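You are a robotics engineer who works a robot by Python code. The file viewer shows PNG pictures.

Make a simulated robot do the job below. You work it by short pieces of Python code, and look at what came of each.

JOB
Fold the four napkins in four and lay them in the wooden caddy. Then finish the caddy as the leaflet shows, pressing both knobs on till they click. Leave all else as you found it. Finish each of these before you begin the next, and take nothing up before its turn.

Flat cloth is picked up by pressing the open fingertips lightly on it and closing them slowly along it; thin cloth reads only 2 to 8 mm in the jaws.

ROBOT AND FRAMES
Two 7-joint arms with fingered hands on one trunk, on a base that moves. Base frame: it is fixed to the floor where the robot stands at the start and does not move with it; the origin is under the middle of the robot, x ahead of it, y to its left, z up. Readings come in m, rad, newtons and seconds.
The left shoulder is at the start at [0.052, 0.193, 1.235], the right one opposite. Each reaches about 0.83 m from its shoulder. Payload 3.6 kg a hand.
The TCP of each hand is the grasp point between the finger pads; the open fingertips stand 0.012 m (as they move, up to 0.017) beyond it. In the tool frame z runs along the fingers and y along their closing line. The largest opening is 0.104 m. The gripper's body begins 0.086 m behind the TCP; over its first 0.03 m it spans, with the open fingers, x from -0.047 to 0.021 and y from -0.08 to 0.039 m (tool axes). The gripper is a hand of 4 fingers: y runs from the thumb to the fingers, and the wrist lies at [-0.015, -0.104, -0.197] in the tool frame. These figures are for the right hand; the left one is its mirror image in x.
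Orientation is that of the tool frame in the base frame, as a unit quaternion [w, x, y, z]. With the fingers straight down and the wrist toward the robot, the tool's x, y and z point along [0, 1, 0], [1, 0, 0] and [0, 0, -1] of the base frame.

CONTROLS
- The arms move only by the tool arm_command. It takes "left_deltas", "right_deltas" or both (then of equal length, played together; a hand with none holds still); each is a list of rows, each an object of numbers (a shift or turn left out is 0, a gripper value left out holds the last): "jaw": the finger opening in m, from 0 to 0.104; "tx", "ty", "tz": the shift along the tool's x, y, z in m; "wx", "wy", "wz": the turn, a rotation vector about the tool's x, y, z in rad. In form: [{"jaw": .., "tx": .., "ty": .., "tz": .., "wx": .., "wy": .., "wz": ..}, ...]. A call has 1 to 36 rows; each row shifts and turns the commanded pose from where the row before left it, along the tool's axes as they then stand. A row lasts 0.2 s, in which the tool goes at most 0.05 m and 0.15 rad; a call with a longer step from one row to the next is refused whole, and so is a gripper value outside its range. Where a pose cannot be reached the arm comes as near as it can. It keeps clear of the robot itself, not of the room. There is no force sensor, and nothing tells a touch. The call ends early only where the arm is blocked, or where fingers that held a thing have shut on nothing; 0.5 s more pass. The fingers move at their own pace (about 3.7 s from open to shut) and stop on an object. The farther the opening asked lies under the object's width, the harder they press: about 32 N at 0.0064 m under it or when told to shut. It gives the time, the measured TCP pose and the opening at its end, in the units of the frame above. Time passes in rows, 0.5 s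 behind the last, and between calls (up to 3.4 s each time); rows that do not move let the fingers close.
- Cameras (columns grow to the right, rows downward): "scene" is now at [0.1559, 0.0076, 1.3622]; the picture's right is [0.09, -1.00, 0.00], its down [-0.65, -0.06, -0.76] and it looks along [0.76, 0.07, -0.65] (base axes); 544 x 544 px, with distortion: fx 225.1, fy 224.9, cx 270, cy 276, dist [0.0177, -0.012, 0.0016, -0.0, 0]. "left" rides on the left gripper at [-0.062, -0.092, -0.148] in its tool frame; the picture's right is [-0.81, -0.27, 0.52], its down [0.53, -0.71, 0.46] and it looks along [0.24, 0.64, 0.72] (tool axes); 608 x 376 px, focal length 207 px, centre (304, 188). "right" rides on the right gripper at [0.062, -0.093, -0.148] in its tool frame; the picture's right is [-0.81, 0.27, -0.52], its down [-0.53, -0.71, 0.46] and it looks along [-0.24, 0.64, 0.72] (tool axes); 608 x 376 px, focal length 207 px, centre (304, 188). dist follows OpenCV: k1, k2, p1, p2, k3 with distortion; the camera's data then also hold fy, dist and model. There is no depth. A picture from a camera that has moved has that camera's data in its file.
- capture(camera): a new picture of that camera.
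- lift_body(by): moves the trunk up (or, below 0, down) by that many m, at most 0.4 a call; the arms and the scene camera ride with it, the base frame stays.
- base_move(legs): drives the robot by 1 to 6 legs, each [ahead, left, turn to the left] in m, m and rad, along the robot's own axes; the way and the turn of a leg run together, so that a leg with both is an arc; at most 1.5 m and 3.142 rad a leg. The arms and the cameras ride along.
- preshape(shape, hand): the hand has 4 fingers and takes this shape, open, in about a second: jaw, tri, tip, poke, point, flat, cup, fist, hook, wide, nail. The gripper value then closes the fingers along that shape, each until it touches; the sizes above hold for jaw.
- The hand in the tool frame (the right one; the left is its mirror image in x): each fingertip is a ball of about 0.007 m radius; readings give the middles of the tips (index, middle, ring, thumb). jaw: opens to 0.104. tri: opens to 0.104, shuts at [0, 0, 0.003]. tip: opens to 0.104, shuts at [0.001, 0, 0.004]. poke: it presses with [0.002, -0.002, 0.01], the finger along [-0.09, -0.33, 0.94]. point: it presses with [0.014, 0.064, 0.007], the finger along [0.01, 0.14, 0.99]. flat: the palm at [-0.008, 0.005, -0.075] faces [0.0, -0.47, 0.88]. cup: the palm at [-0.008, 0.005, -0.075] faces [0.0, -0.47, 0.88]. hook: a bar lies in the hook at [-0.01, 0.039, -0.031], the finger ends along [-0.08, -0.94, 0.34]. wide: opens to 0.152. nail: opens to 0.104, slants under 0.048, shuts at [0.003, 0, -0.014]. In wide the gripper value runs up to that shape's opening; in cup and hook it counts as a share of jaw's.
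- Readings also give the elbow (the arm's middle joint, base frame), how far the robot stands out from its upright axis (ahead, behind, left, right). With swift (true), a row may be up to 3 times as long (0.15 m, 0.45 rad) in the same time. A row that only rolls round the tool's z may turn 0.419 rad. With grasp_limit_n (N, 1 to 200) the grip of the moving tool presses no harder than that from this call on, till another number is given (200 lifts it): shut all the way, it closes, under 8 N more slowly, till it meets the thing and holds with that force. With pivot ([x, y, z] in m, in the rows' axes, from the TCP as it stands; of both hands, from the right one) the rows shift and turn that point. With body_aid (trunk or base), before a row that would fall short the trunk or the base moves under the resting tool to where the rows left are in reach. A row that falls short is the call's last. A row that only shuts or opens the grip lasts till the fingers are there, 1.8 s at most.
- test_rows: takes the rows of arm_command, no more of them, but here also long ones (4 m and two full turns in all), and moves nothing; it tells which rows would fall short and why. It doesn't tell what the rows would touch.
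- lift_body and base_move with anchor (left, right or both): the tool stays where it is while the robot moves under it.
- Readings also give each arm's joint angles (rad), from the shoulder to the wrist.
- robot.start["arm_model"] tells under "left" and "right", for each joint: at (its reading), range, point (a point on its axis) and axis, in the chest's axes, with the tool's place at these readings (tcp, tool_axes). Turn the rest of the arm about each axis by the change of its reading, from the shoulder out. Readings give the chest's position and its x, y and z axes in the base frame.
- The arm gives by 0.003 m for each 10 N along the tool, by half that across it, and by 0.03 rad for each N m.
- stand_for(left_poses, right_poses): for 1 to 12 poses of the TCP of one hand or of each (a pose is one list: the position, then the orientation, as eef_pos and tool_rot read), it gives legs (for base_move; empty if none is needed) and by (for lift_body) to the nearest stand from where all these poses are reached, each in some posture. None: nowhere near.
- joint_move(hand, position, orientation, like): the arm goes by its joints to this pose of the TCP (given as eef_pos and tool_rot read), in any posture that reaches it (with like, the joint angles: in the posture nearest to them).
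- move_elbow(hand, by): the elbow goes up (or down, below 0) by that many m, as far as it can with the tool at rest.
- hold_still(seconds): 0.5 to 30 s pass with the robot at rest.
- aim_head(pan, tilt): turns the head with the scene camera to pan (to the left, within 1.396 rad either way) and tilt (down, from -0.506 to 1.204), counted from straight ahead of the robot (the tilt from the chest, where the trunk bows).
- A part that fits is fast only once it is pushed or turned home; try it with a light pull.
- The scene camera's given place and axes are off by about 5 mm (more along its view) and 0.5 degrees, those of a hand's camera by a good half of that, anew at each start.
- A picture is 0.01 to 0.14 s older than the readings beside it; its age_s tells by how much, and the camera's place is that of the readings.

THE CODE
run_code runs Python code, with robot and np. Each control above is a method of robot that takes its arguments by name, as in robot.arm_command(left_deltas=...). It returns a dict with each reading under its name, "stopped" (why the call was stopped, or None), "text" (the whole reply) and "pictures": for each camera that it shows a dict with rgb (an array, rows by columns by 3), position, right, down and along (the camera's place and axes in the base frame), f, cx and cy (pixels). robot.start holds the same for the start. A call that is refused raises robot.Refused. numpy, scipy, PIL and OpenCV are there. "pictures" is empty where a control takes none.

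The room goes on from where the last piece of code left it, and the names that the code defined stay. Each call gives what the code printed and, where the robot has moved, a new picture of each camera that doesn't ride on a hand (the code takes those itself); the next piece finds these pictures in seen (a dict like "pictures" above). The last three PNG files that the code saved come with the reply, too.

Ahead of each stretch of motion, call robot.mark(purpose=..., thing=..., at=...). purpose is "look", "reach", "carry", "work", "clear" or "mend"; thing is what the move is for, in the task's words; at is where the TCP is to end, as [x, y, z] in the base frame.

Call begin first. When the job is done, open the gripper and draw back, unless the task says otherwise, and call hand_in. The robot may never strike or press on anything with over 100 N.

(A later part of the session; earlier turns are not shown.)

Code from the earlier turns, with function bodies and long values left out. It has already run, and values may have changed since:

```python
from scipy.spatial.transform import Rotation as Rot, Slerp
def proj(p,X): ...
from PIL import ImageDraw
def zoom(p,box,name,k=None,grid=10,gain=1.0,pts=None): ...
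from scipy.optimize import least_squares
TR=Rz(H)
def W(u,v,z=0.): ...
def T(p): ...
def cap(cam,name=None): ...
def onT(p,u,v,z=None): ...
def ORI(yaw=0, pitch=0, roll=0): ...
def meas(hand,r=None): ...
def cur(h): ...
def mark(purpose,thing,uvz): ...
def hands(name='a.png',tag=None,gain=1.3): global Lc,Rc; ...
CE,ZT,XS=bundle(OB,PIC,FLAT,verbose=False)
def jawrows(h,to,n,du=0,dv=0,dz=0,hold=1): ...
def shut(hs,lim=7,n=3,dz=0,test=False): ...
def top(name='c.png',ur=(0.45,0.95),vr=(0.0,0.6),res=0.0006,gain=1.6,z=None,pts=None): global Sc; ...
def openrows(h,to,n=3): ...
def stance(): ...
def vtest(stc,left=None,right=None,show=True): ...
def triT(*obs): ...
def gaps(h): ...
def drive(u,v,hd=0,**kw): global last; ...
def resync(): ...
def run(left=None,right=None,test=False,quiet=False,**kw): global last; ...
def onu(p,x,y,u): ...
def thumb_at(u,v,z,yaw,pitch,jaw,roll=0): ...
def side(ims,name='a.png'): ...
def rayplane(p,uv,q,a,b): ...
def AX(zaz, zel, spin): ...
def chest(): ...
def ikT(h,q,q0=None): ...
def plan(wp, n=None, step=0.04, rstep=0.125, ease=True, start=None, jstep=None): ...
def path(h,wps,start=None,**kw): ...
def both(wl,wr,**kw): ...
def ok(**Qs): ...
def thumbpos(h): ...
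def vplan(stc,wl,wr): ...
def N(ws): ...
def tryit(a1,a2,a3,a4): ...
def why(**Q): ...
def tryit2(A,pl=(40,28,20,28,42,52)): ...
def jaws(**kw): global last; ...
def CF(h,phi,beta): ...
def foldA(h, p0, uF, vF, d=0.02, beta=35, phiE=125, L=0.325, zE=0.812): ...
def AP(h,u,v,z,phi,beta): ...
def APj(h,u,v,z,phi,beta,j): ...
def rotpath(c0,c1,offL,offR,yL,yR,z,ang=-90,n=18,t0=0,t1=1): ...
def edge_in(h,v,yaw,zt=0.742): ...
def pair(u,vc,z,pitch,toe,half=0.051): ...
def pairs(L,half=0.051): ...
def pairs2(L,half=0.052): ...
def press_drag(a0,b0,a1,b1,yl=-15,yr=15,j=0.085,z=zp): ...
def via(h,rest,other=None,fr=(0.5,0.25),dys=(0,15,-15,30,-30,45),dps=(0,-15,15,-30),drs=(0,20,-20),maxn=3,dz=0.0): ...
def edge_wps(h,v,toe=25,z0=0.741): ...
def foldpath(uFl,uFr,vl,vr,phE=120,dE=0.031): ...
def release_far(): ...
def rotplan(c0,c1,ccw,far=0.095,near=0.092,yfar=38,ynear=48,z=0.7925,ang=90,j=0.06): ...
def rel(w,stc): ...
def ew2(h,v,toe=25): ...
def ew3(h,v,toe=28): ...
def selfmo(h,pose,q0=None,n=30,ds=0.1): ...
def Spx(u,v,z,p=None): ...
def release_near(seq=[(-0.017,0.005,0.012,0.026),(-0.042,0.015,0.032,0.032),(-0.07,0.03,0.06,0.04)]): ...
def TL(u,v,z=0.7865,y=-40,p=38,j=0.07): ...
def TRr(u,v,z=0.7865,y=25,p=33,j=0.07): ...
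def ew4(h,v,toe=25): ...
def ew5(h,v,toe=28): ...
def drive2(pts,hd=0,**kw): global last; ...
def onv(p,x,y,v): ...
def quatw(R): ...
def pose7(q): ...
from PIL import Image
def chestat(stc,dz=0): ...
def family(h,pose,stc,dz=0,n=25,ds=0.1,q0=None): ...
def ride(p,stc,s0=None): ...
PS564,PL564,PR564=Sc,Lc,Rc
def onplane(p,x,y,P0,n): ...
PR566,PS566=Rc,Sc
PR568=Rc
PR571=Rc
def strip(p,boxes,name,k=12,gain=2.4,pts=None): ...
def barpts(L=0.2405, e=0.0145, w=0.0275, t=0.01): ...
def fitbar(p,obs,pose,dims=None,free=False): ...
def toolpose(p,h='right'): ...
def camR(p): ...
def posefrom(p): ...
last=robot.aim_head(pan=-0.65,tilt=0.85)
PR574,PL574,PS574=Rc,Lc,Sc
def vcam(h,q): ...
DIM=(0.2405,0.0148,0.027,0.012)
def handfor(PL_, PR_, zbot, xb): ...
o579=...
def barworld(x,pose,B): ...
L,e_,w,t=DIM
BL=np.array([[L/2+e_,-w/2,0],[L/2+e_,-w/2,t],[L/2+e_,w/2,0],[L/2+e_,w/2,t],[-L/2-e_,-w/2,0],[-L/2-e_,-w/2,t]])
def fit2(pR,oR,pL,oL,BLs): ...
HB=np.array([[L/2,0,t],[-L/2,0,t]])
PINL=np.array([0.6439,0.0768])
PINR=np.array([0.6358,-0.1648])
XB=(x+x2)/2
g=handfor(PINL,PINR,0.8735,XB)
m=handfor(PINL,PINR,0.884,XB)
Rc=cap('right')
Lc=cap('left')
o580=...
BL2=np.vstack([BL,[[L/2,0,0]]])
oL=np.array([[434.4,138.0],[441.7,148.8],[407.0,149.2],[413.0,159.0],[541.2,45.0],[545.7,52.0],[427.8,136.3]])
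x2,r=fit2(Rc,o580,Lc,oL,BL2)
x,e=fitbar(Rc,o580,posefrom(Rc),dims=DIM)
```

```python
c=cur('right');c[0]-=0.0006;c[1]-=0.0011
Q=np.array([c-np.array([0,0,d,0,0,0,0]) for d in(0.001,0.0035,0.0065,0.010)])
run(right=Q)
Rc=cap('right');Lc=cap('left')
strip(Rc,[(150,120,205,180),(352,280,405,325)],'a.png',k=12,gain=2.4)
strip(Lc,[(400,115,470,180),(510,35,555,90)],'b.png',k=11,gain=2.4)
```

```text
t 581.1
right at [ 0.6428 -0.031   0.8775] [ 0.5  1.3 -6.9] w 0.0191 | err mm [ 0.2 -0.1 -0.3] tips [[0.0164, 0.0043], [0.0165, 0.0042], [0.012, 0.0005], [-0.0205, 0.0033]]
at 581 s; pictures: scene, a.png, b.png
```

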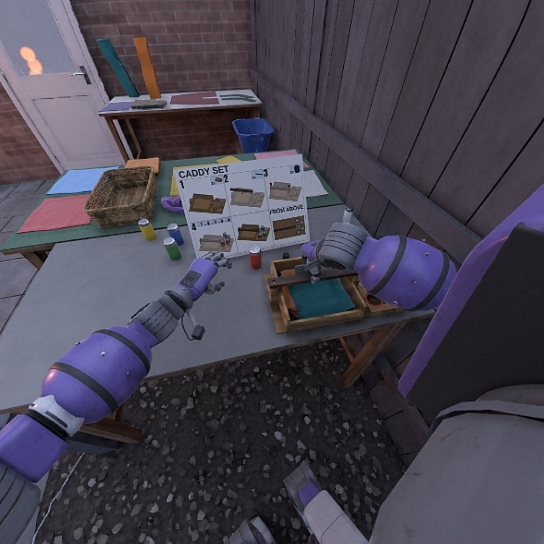

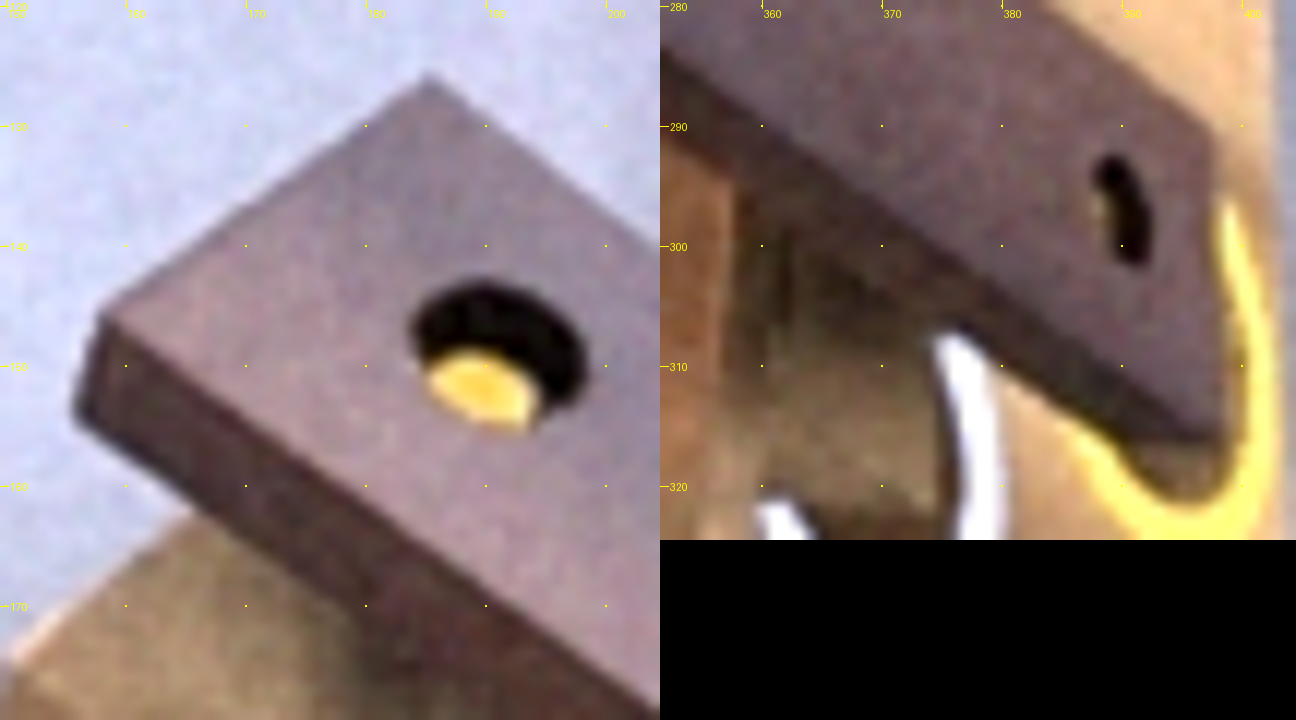

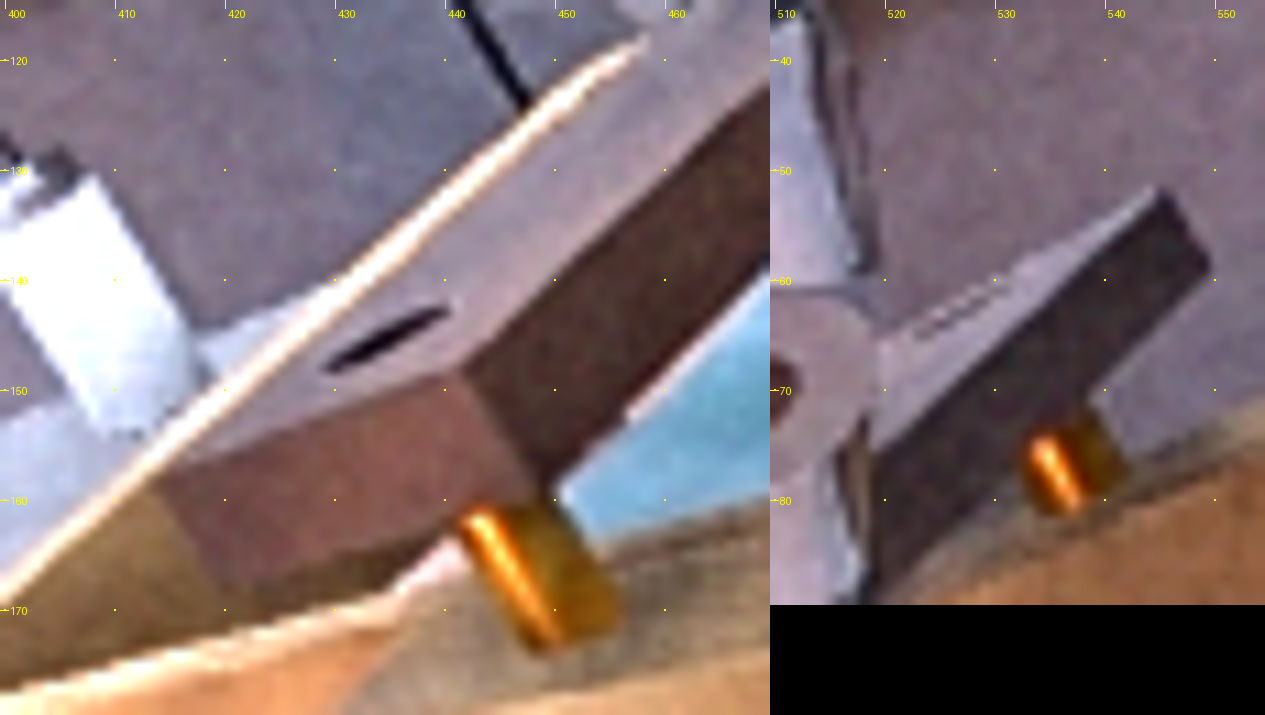

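```python
c=cur('right')
Q=np.array([c-np.array([0,0,d,0,0,0,0]) for d in(0.004,0.009,0.0135,0.0165)])
run(right=Q)
mark('clear','bar',cur('right')[:3])
run(right=openrows('right',0.04,n=2))
Rc=cap('right');Lc=cap('left');PR583,PL583=Rc,Lc
strip(Rc,[(150,120,205,180),(352,280,405,325)],'a.png',k=12,gain=2.4)
strip(Lc,[(410,135,480,200),(515,45,560,100)],'b.png',k=11,gain=2.4)
strip(PR566,[(170,240,215,285),(195,165,240,210)],'c.png',k=14,gain=2.6)
```

```text
t 582.1
right at [ 0.6431 -0.0311  0.8615] [ 0.5  1.6 -7. ] w 0.0191 | err mm [ 0.4 -0.1  0.2] tips [[0.0164, 0.0043], [0.0165, 0.0042], [0.012, 0.0005], [-0.0205, 0.0033]]
t 583.6
right at [ 0.6429 -0.0312  0.8604] [ 0.5  1.6 -7. ] w 0.0382 | err mm [ 0.3 -0.2 -0.9] tips [[0.0271, 0.003], [0.0271, 0.004], [0.028, 0.0003], [-0.0283, 0.003]]
at 584 s; pictures: scene, a.png, b.png, c.png
```

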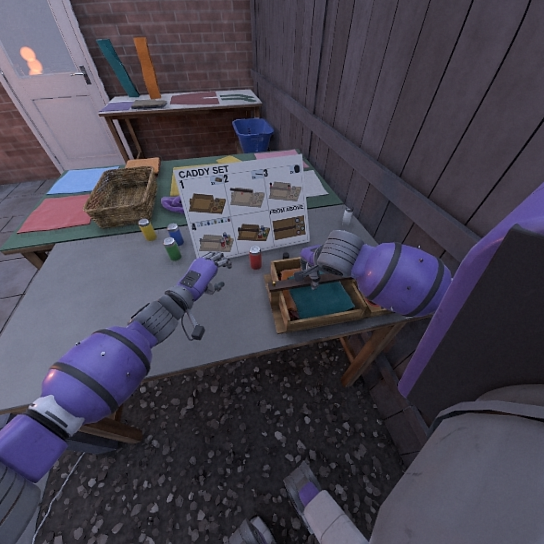

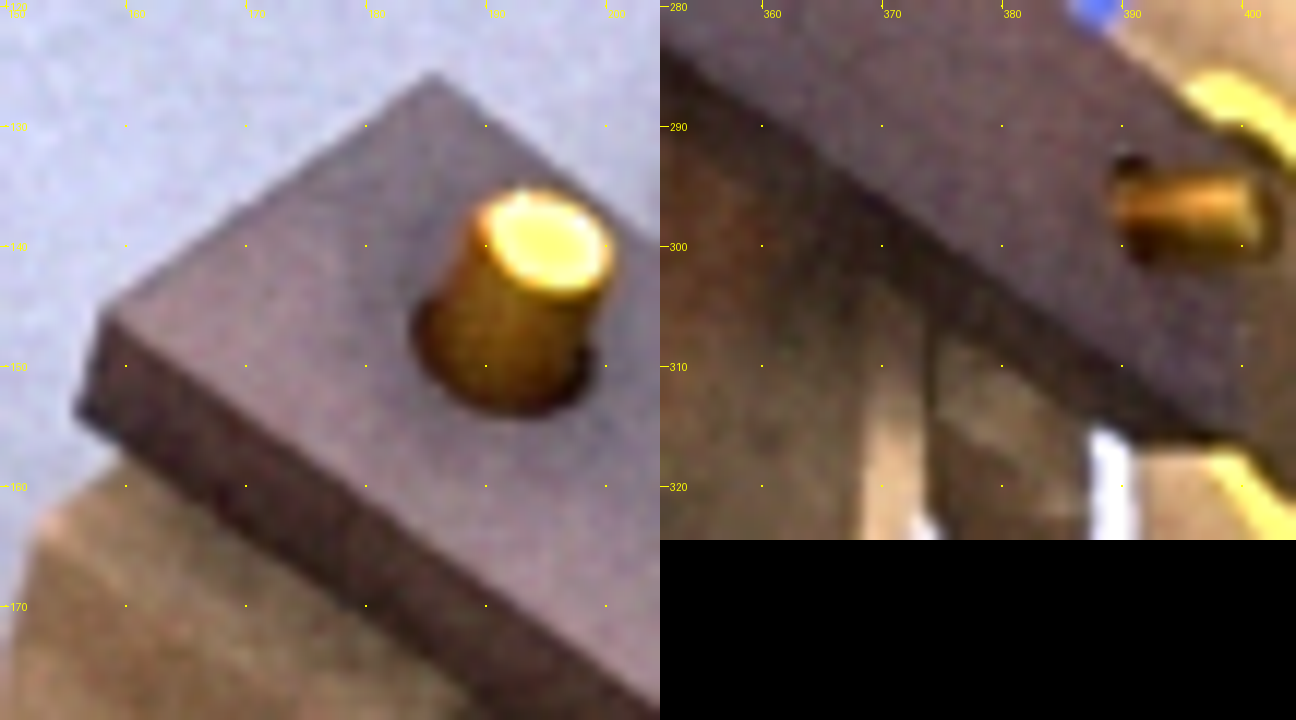

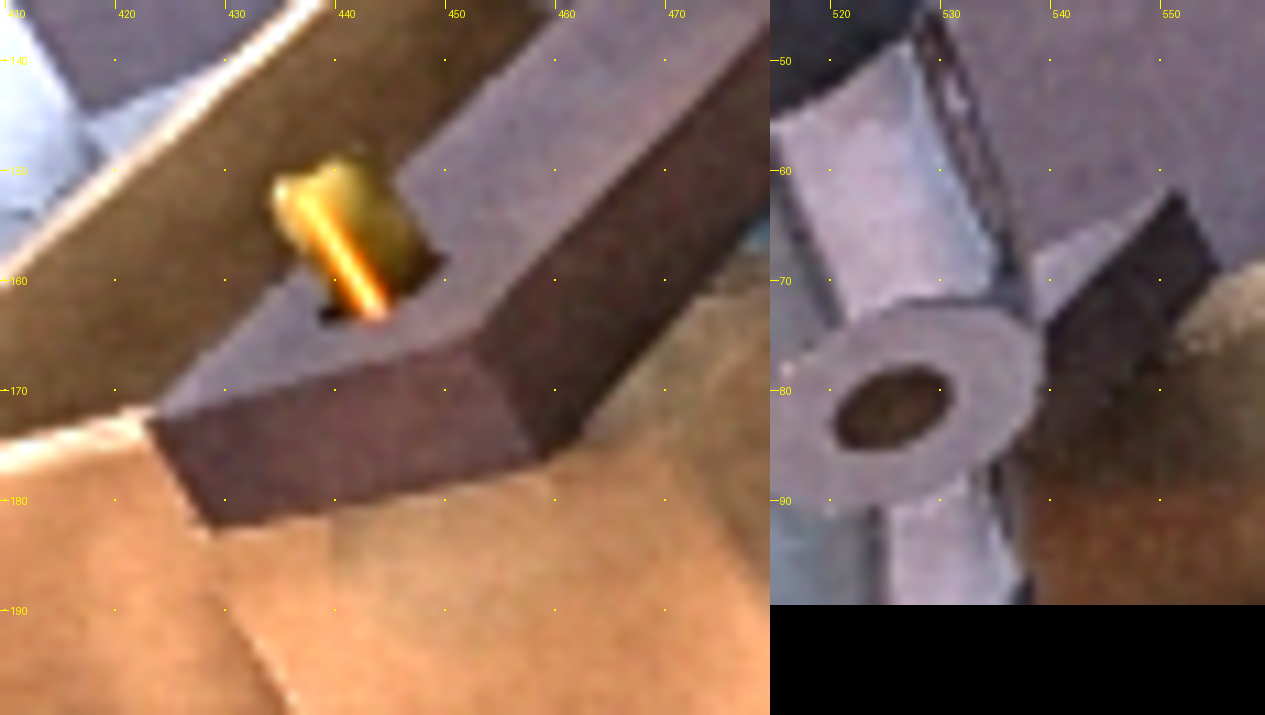

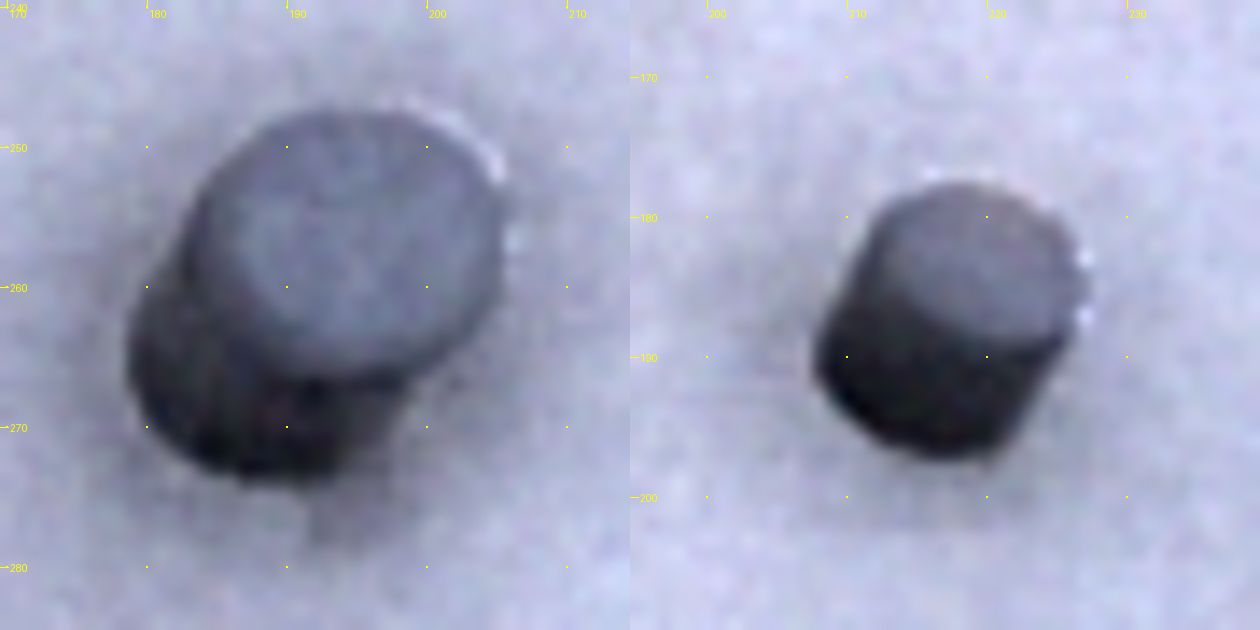

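```python
from scipy.ndimage import map_coordinates,gaussian_filter
from scipy.optimize import minimize
from scipy.spatial import ConvexHull
def cylpts(u,v,z0,h,r,ax=(0,0),n=48):
    a=np.linspace(0,2*np.pi,n,endpoint=False);Rr=Rot.from_rotvec([ax[0],ax[1],0]).as_matrix()
    c=np.c_[r*np.cos(a),r*np.sin(a),0*a];P=np.vstack([c,c+[0,0,h]])@Rr.T+[u,v,z0]
    return P@TR.T+W(0,0,0)
def outline(p,cyl,m=80):
    px=np.array(proj(p,cylpts(*cyl)));hh=px[ConvexHull(px).vertices];hh=np.vstack([hh,hh[:1]])
    d=np.r_[0,np.cumsum(np.linalg.norm(np.diff(hh,axis=0),axis=1))];t=np.linspace(0,d[-1],m,endpoint=False)
    P=np.c_[np.interp(t,d,hh[:,0]),np.interp(t,d,hh[:,1])];tg=np.roll(P,-1,0)-np.roll(P,1,0);tg/=np.linalg.norm(tg,axis=1)[:,None]
    return P,np.c_[tg[:,1],-tg[:,0]]
def edgescore(p,cyl,sig=0.7):
    k='_g%s'%sig
    if k not in p: p[k]=np.stack([gaussian_filter(np.sqrt(p['rgb'][...,i].astype(float)),sig) for i in range(3)])
    P,n=outline(p,cyl);f=lambda X:np.array([map_coordinates(g,[X[:,1],X[:,0]],order=1,mode='nearest') for g in p[k]])
    return np.mean(np.linalg.norm(f(P+0.7*n)-f(P-0.7*n),axis=0)**0.7)
def fitcyl(ps,cyl,free=(0,1,3,4),sigs=(1.5,0.6)):
    c=np.array(cyl[:5],float);free=list(free)
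    for sg in sigs:
        def f(x):
            y=c.copy();y[free]+=x*0.001;return -sum(edgescore(p,y,sg) for p in ps)
        r=minimize(f,np.zeros(len(free)),method='Nelder-Mead',options=dict(initial_simplex=np.vstack([np.zeros(len(free)),np.eye(len(free))*sg]),xatol=0.03,fatol=1e-4));c[free]+=r.x*0.001
    return c.round(4)
def showcyl(p,cyls,k=10,gain=2.2,pad=10,box=None):
    Ps=[outline(p,c,60)[0] for c in cyls];A=np.vstack(Ps)
    if box is None: box=(int(A[:,0].min()-pad),int(A[:,1].min()-pad),int(A[:,0].max()+pad),int(A[:,1].max()+pad))
    im=zoom(p,box,None,k=k,grid=10,gain=gain);d=ImageDraw.Draw(im)
    for x,y in A:
        X=(x-box[0]+.5)*k;Y=(y-box[1]+.5)*k;d.ellipse([X-1.5,Y-1.5,X+1.5,Y+1.5],fill=(0,255,0))
    return im
def row(ims,name):
    o=Image.new('RGB',(sum(i.width for i in ims),max(i.height for i in ims)));x=0
    for i in ims:o.paste(i,(x,0));x+=i.width
    o.save(name)
print(onT(PR566,189.0,265.2),onT(PR566,215.2,191.0))
K2=fitcyl([PR566],[*onT(PR566,189.0,265.2)[:2],ZT,0.02,0.011]);K1=fitcyl([PR566],[*onT(PR566,215.2,191.0)[:2],ZT,0.02,0.011])
print(K1,K2)
print(fitcyl([PR568],K2),fitcyl([PR571],K2),fitcyl([PS564],K2),fitcyl([PS564],K1))
print(fitcyl([PR566,PR568,PR571,PS564],K2,free=(0,1,2,3,4)))
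row([showcyl(PR566,[K2],k=8),showcyl(PR566,[K1],k=8),showcyl(PR568,[K2],k=8),showcyl(PS564,[K2],k=8)],'a.png')
```

```text
[ 0.8075 -0.1317  0.7827] [ 0.8139 -0.0149  0.7827]
[ 0.8144 -0.015   0.7827  0.0189  0.0111] [ 0.8082 -0.13    0.7827  0.0185  0.0113]
[ 0.8095 -0.1301  0.7827  0.0194  0.0112] [ 8.093e-01 -1.278e-01  7.827e-01  4.000e-04  1.760e-02] [ 0.8082 -0.1273  0.7827  0.0193  0.0115] [ 0.8137 -0.011   0.7827  0.0201  0.0113]
[ 0.809  -0.1287  0.7811  0.0189  0.0115]
at 584 s; pictures: a.png
```

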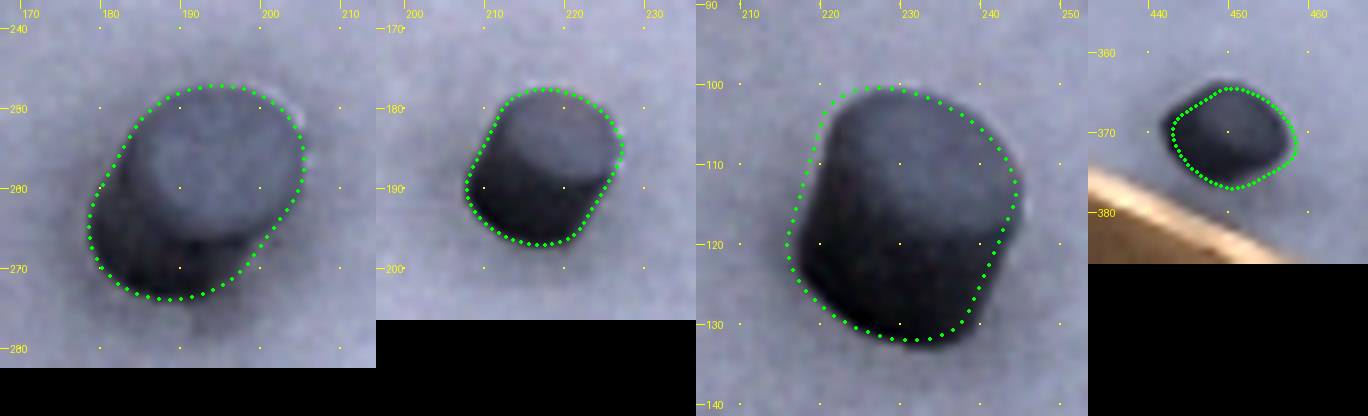

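```python
def tcpfor(uv,z,yaw,xoff=-0.0025,yoff=0.0,pitch=0,roll=0):
    d=TR.T@ORI(yaw,pitch,roll)@np.array([xoff,yoff,0]);return [uv[0]-d[0],uv[1]-d[1],z-d[2],yaw,pitch,roll]
K1=np.array([0.814,-0.013]);K2=np.array([0.809,-0.129])
c=cur('right')
g=tcpfor(K1,0.83,40)
wr=[[c[0]+0.003,c[1],0.888,2,1,-6,0.04],[0.72,-0.025,0.905,20,0,-2,0.04],[0.80,-0.014,0.885,38,0,0,0.04],g+[0.04]]
Q=path('right',wr);print(Q.round(3))
mark('reach','left knob',tcpfor(K1,0.799,40))
run(right=Q)
print(T(last['right_elbow']).round(3))
Rc=cap('right');Lc=cap('left')
k=fitcyl([Rc],[*K1,ZT,0.019,0.011],free=(0,1));print(k)
row([showcyl(Rc,[k],k=5,pad=60)],'a.png');hands('b.png',gain=1.7)
```

```text
[[ 6.4300e-01 -3.1000e-02  8.7500e-01  8.7600e-01  1.2640e+00 -6.7110e+00
   4.0000e-02]
 [ 6.5900e-01 -3.0000e-02  8.9600e-01  5.8750e+00  5.8600e-01 -4.6970e+00
   4.0000e-02]
 [ 6.8700e-01 -2.8000e-02  9.0300e-01  1.2493e+01  2.1100e-01 -3.2610e+00
   4.0000e-02]
 [ 7.1600e-01 -2.5000e-02  9.0500e-01  1.9185e+01  1.6000e-02 -2.1230e+00
   4.0000e-02]
 [ 7.4500e-01 -2.2000e-02  9.0300e-01  2.5916e+01 -6.6000e-02 -1.2070e+00
   4.0000e-02]
 [ 7.7500e-01 -1.8000e-02  8.9700e-01  3.2666e+01 -5.1000e-02 -4.3900e-01
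   4.0000e-02]
 [ 8.0400e-01 -1.3000e-02  8.7900e-01  3.8599e+01  0.0000e+00  1.0000e-03
   4.0000e-02]
 [ 8.1200e-01 -1.1000e-02  8.4400e-01  3.9894e+01  0.0000e+00  2.0000e-03
   4.0000e-02]
 [ 8.1200e-01 -1.1000e-02  8.3000e-01  4.0000e+01 -0.0000e+00  0.0000e+00
   4.0000e-02]]
t 585.9
right at [ 0.8129 -0.0111  0.8293] [39.7  0.3 -0. ] w 0.0382 | err mm [ 0.5 -0.  -0.7] tips [[0.0271, 0.003], [0.0271, 0.004], [0.028, 0.0003], [-0.0283, 0.003]]
[ 0.458 -0.141  1.055]
[ 0.8136 -0.0111  0.7827  0.019   0.011 ]
at 586 s; pictures: scene, a.png, b.png
```

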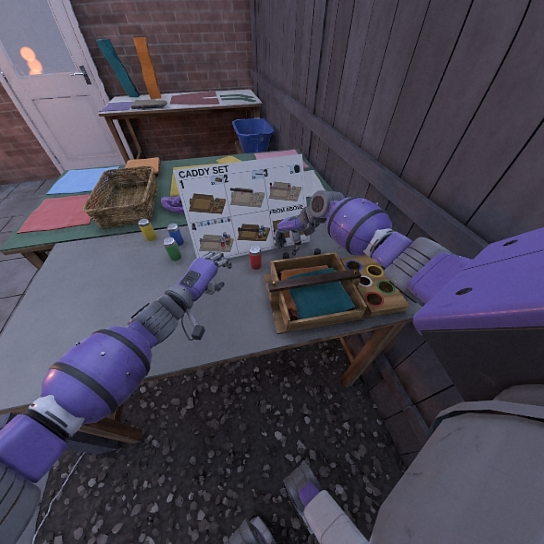

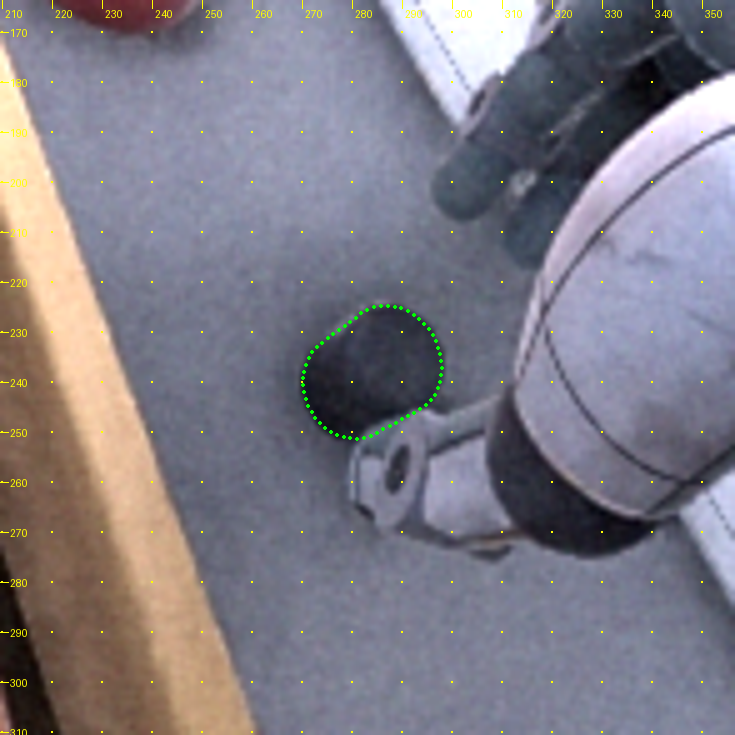

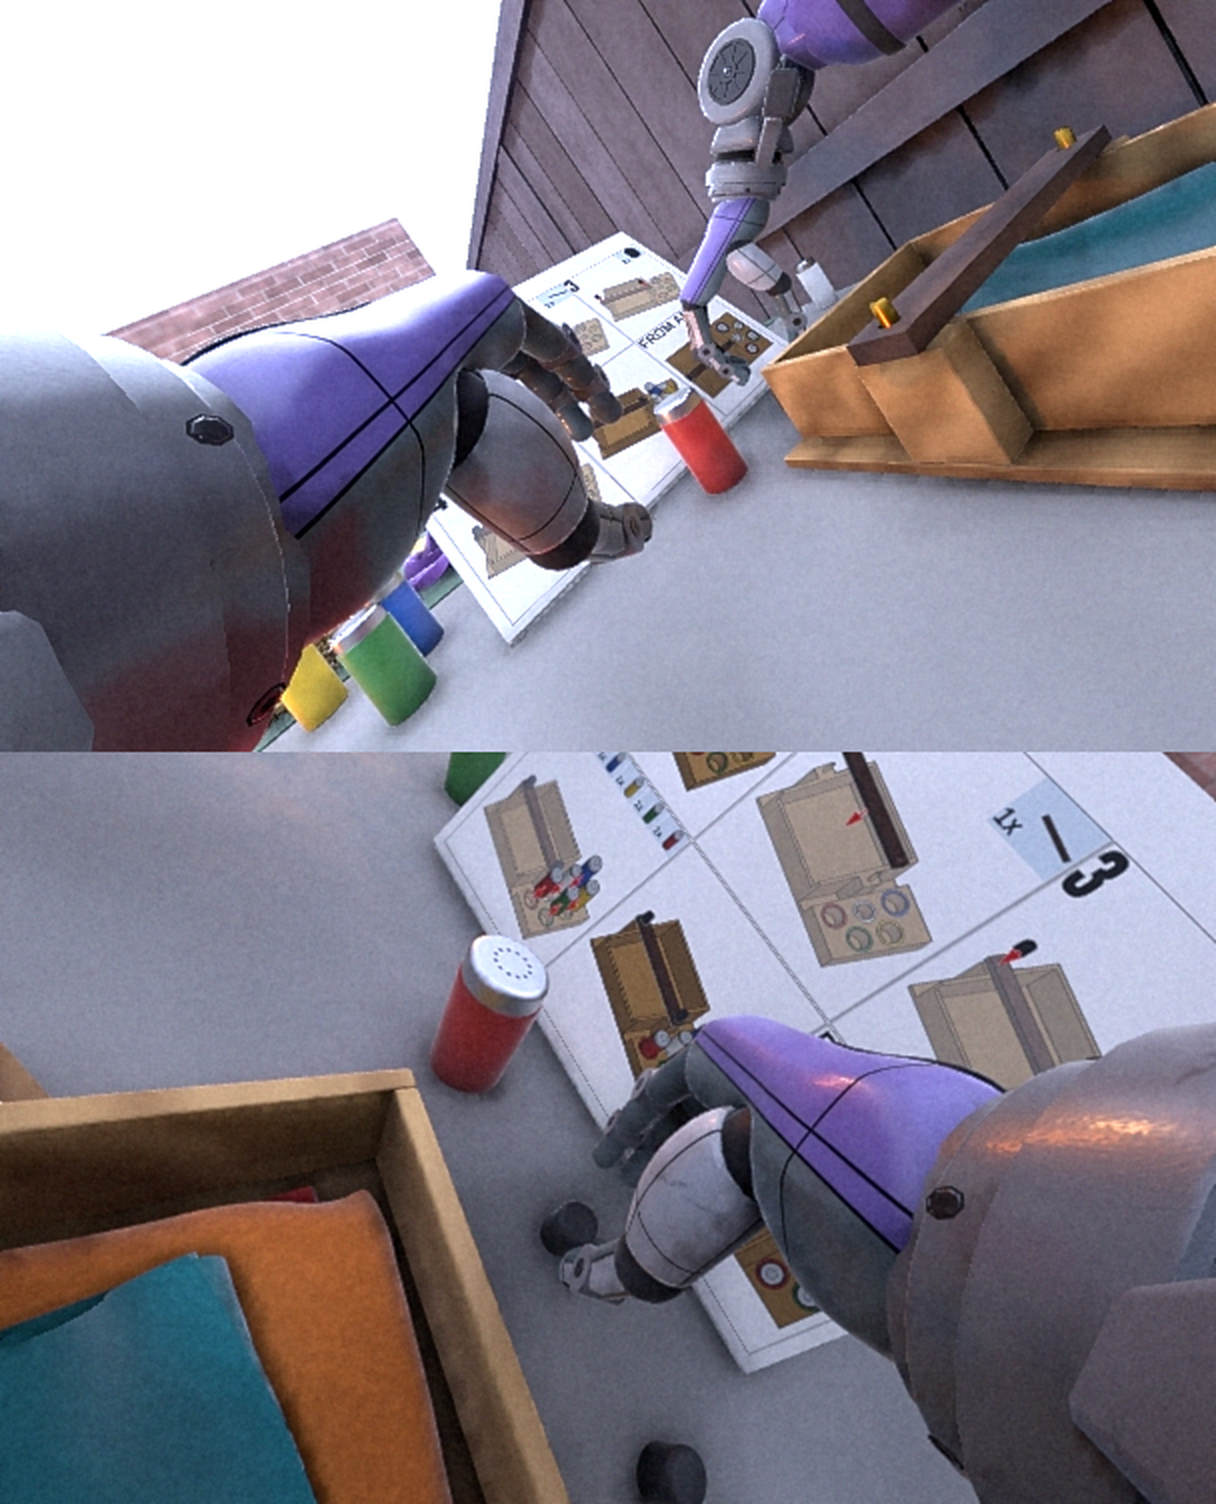

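```python
PR586=Rc
K1=k[:2];g=tcpfor(K1,0.7985,40)
Q=np.array([g[:2]+[z]+g[3:]+[j] for z,j in((0.817,0.04),(0.805,0.037),(0.7985,0.037))])
run(right=Q,quiet=True)
shut(['right'],lim=22,n=2)
print(last['right_fingertips'])
Rc=cap('right');PR588=Rc
k=fitcyl([Rc],[*K1,ZT,0.019,0.011],free=(0,1));print(k)
row([showcyl(Rc,[k],k=12,pad=30,gain=3)],'a.png')
```

```text
t 588.3
right at [ 0.8118 -0.0091  0.7989] [39.7  0.1 -0.1] w 0.013 | err mm [-0.2  0.1  0.4] tips [[0.0137, 0.0041], [0.0155, 0.0045], [0.0083, 0.0], [-0.0134, 0.0034]]
[[0.0062, 0.0137, 0.0041], [-0.0118, 0.0155, 0.0045], [-0.0271, 0.0083, 0.0], [0.0001, -0.0134, 0.0034]]
[ 0.8137 -0.0105  0.7827  0.019   0.011 ]
at 588 s; pictures: scene, a.png
```

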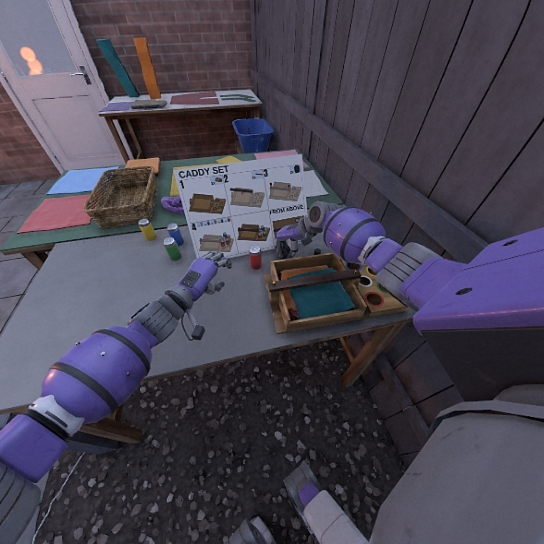

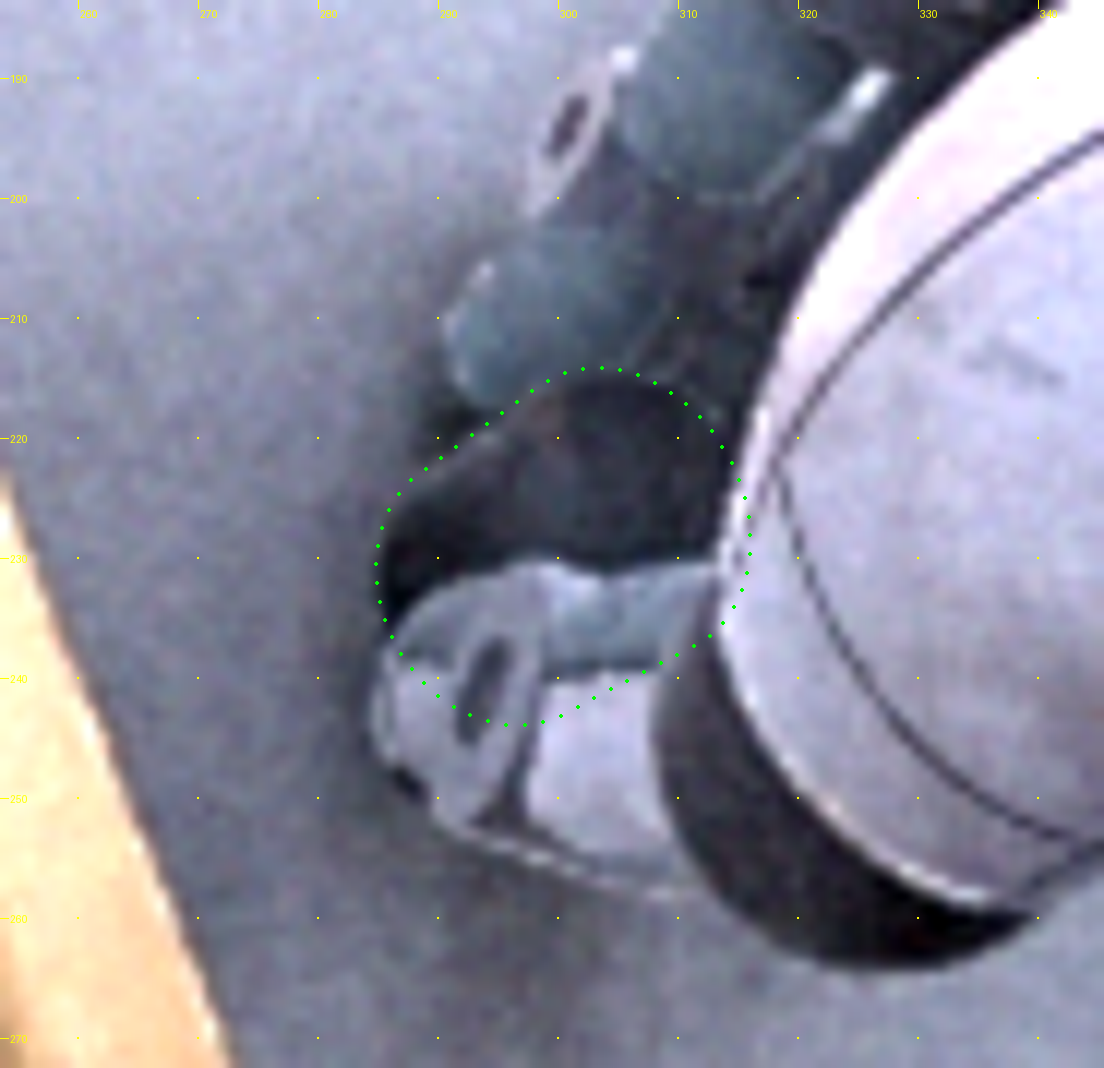

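```python
mark('carry','left knob',tcpfor(PINL,0.875,30))
c=cur('right');g=tcpfor(PINL,0.892,30)
wr=[[c[0],c[1],0.85,40,0,0,0],[0.785,0.005,0.895,38,0,0,0],[0.68,0.06,0.908,32,0,0,0],[g[0]+0.002,g[1]-0.001,0.90,30,0,0,0],g+[0]]
Q=np.vstack([[[c[0],c[1],0.806,40,0,0,0]],path('right',wr,start=[c[0],c[1],0.806,40,0,0,0])]);print(len(Q))
run(right=Q)
print(T(last['right_elbow']).round(3),last['right_fingertips'])
Rc=cap('right');Lc=cap('left');PR591,PL591=Rc,Lc
row([zoom(Rc,(265,195,325,260),None,k=11,gain=3),zoom(Lc,(400,105,470,175),None,k=10,gain=2.6)],'a.png')
```

```text
9
t 591.2
right at [0.6438 0.0778 0.8918] [30.1  0.2  0.1] w 0.0119 | err mm [ 1.1 -1.1 -0.2] tips [[0.0102, 0.0046], [0.0171, 0.0057], [0.0083, 0.0], [-0.0143, 0.0031]]
[ 0.381 -0.211  1.045] [[0.0066, 0.0102, 0.0046], [-0.012, 0.0171, 0.0057], [-0.0271, 0.0083, 0.0], [-0.0011, -0.0143, 0.0031]]
at 591 s; pictures: scene, a.png
```

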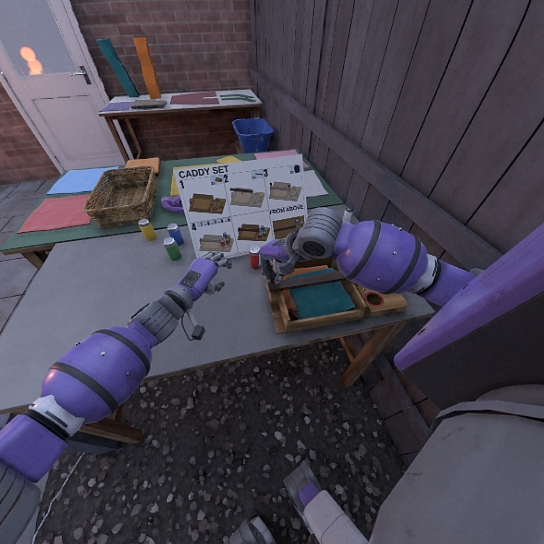

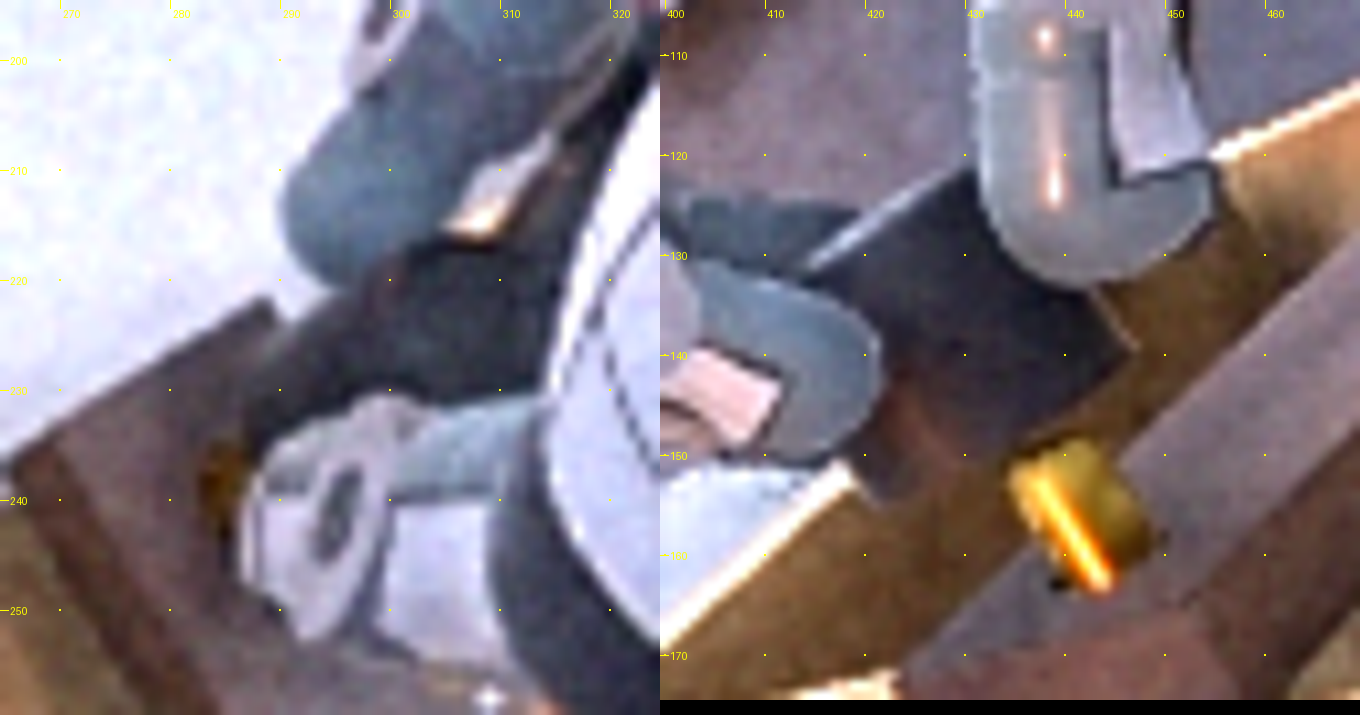

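```python
def distto(P,pt):
    A=P;B=np.roll(P,-1,0);d=B-A;t=np.clip(((pt-A)*d).sum(1)/(d*d).sum(1),0,1);Cc=A+t[:,None]*d;i=np.argmin(np.linalg.norm(Cc-pt,axis=1))
    n=np.array([d[i,1],-d[i,0]])/np.linalg.norm(d[i]);return (pt-Cc[i])@n
def fitsil(obs,c0,h=0.0195,r=0.011,wt=0.05):
    def f(x):
        cyl=(x[0],x[1],x[2],h,r,(x[3],x[4]));o=[]
        for p,pts in obs:
            P=outline(p,cyl,160)[0];o+=[distto(P,np.array(q,float)) for q in pts]
        return np.r_[o,np.degrees(x[3:])*wt]
    s_=least_squares(f,np.r_[c0,0,0],x_scale=[1e-3]*3+[0.05]*2,diff_step=None);return s_.x,s_.fun
obs=[(Lc,[(421.5,155.0),(419.5,152.0),(427,153.0),(433,149.5),(440,144.7),(446,140.2),(443.5,135),(416,130),(422,126),(429,122)]),
     (Rc,[(286.7,233),(287.5,229),(290,225.3),(294,222),(298,219),(302,217),(308,216.7)])]
x,r=fitsil(obs,[0.646,0.074,0.875]);print(x[:3].round(4),np.degrees(x[3:]).round(1),r.round(1))
cy=(x[0],x[1],x[2],0.0195,0.011,(x[3],x[4]))
row([showcyl(Rc,[cy],k=11,gain=3,box=(265,195,325,260)),showcyl(Lc,[cy],k=10,gain=2.6,box=(400,105,470,175))],'a.png')
P,R=meas('right');print('in tool',(R.T@(W(*x[:3])-P)*1000).round(1),'offset to pin',((x[:2]-PINL)*1000).round(1))
```

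```text
[0.648  0.0739 0.8736] [-1.9  1.5] [ 1.4  0.7  0.5 -0.2 -0.7  0.1  0.3  0.5  0.6  0.6  0.5  0.2  0.   0.1
 -0.  -0.8 -0.9 -0.1  0.1]
in tool [-5.5  1.6 18.2] offset to pin [ 4.1 -2.9]
at 591 s; pictures: a.png
```

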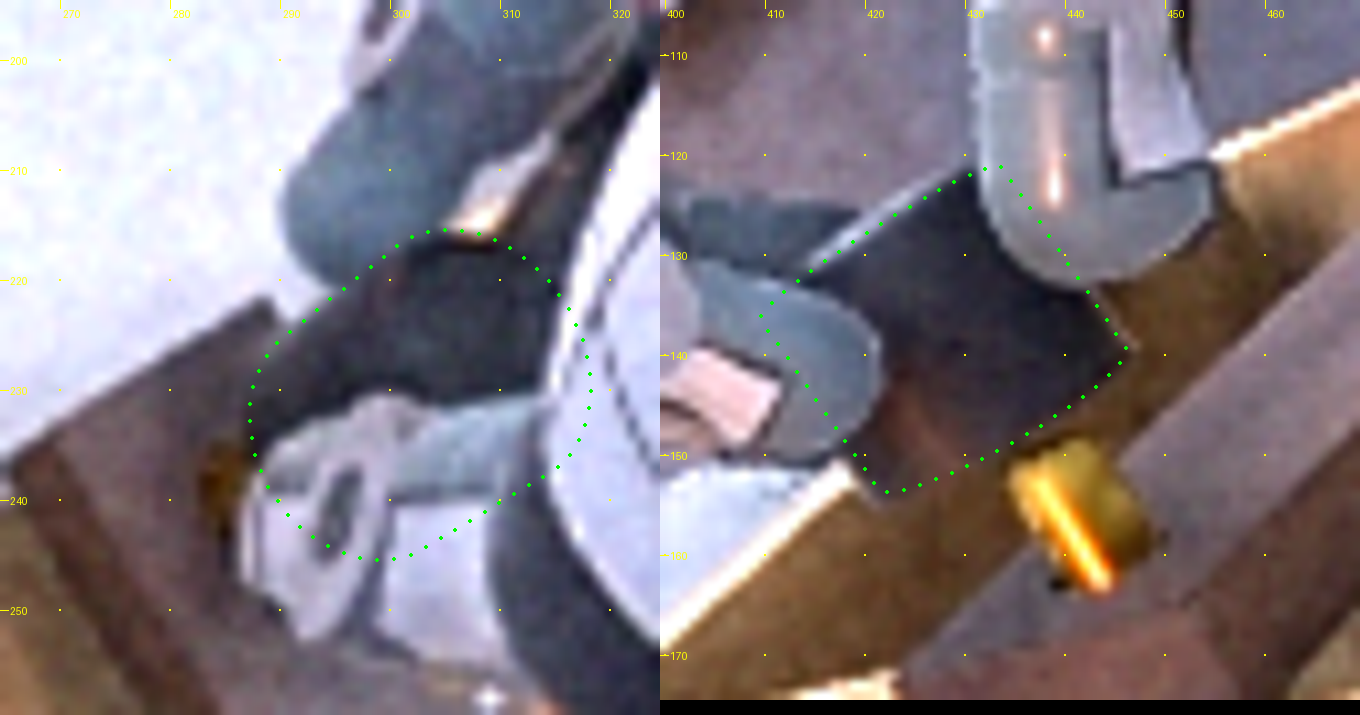

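```python
c=cur('right');c[0]-=0.0038;c[1]+=0.0028
run(right=np.array([c,c-[0,0,0.0015,0,0,0,0]]))
print(last['right_fingertips'])
Rc=cap('right');Lc=cap('left')
P,R=meas('right');b=T(P+R@np.array([-5.5,1.6,18.2])/1000);print(b,(b[:2]-PINL)*1000)
cy=(*b,0.0195,0.0113,(x[3],x[4]))
row([showcyl(Rc,[cy],k=11,gain=3,box=(265,195,325,260)),showcyl(Lc,[cy],k=10,gain=2.6,box=(400,105,470,175))],'a.png')
```

```text
t 592.0
right at [0.6401 0.0811 0.8898] [30.1  0.2  0.1] w 0.0119 | err mm [ 1.3 -0.7 -0.7] tips [[0.0102, 0.0046], [0.0171, 0.0057], [0.0083, 0.0], [-0.0143, 0.0031]]
[[0.0066, 0.0102, 0.0046], [-0.012, 0.0171, 0.0057], [-0.0271, 0.0083, 0.0], [-0.0011, -0.0143, 0.0031]]
[0.644328   0.07719797 0.87159689] [0.42800276 0.39797145]
at 592 s; pictures: scene, a.png
```

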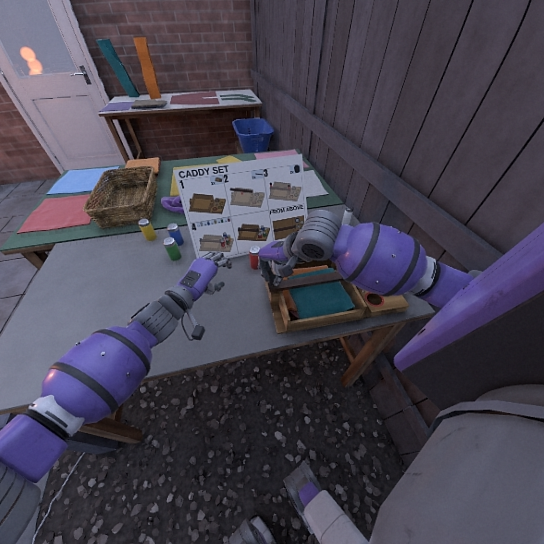

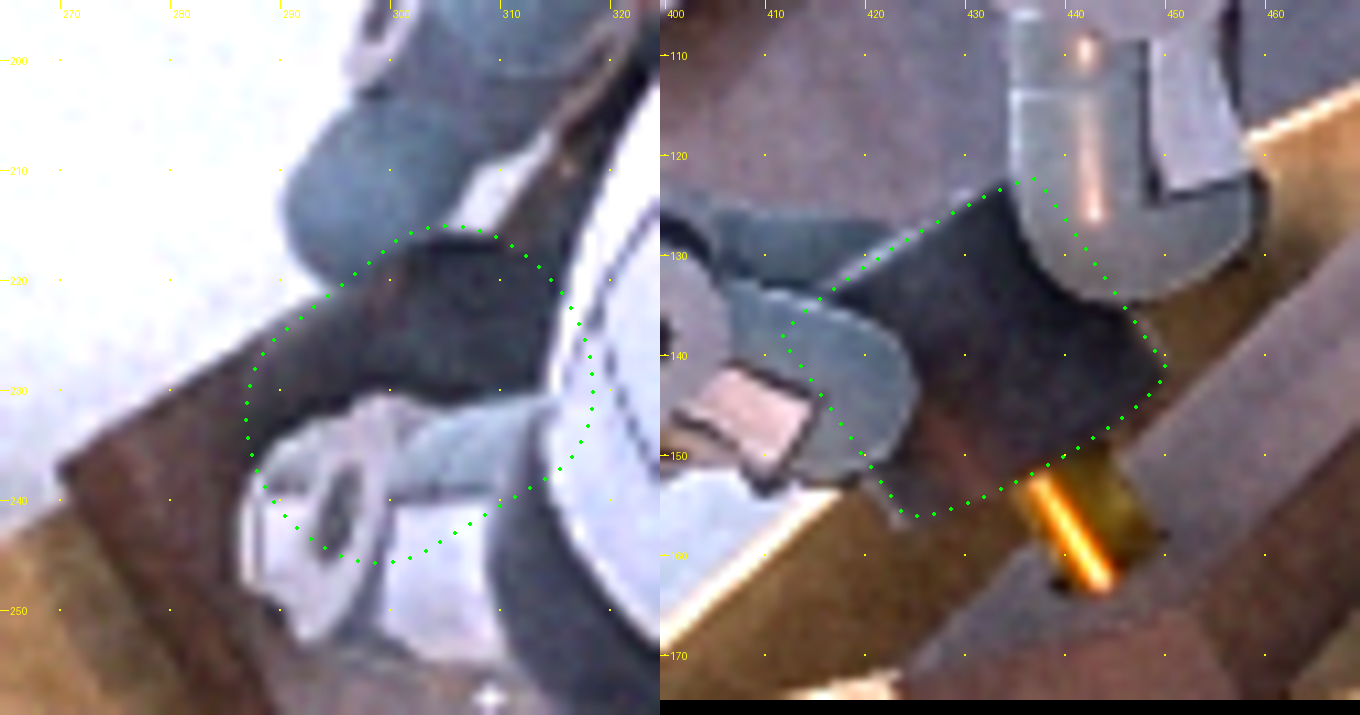

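```python
mark('work','left knob',cur('right')[:3]-np.array([0,0,0.014]))
c=cur('right')
run(right=np.array([c-[0,0,d,0,0,0,0] for d in(0.002,0.0045,0.007)]))
def knobview(xk,boxL=(400,110,470,180),name='a.png'):
    global Rc,Lc
    Rc=cap('right');Lc=cap('left')
    P,R=meas('right');b=T(P+R@np.array(xk)/1000);print('knob base if it has not slipped',b.round(4))
    cy=(*b,0.0195,0.0113)
    row([showcyl(Rc,[cy],k=11,gain=3,box=(265,195,325,260)),showcyl(Lc,[cy],k=700//(boxL[2]-boxL[0]),gain=2.6,box=boxL)],name)
knobview([-5.5,1.6,18.2])
```

```text
t 592.9
right at [0.6403 0.0807 0.8829] [30.1  0.2  0.1] w 0.013 | err mm [ 1.4 -1.1 -0.6] tips [[0.0111, 0.0033], [0.0159, 0.0049], [0.0083, 0.0], [-0.0148, 0.003]]
knob base if it has not slipped [0.6444 0.0768 0.8647]
at 593 s; pictures: scene, a.png
```

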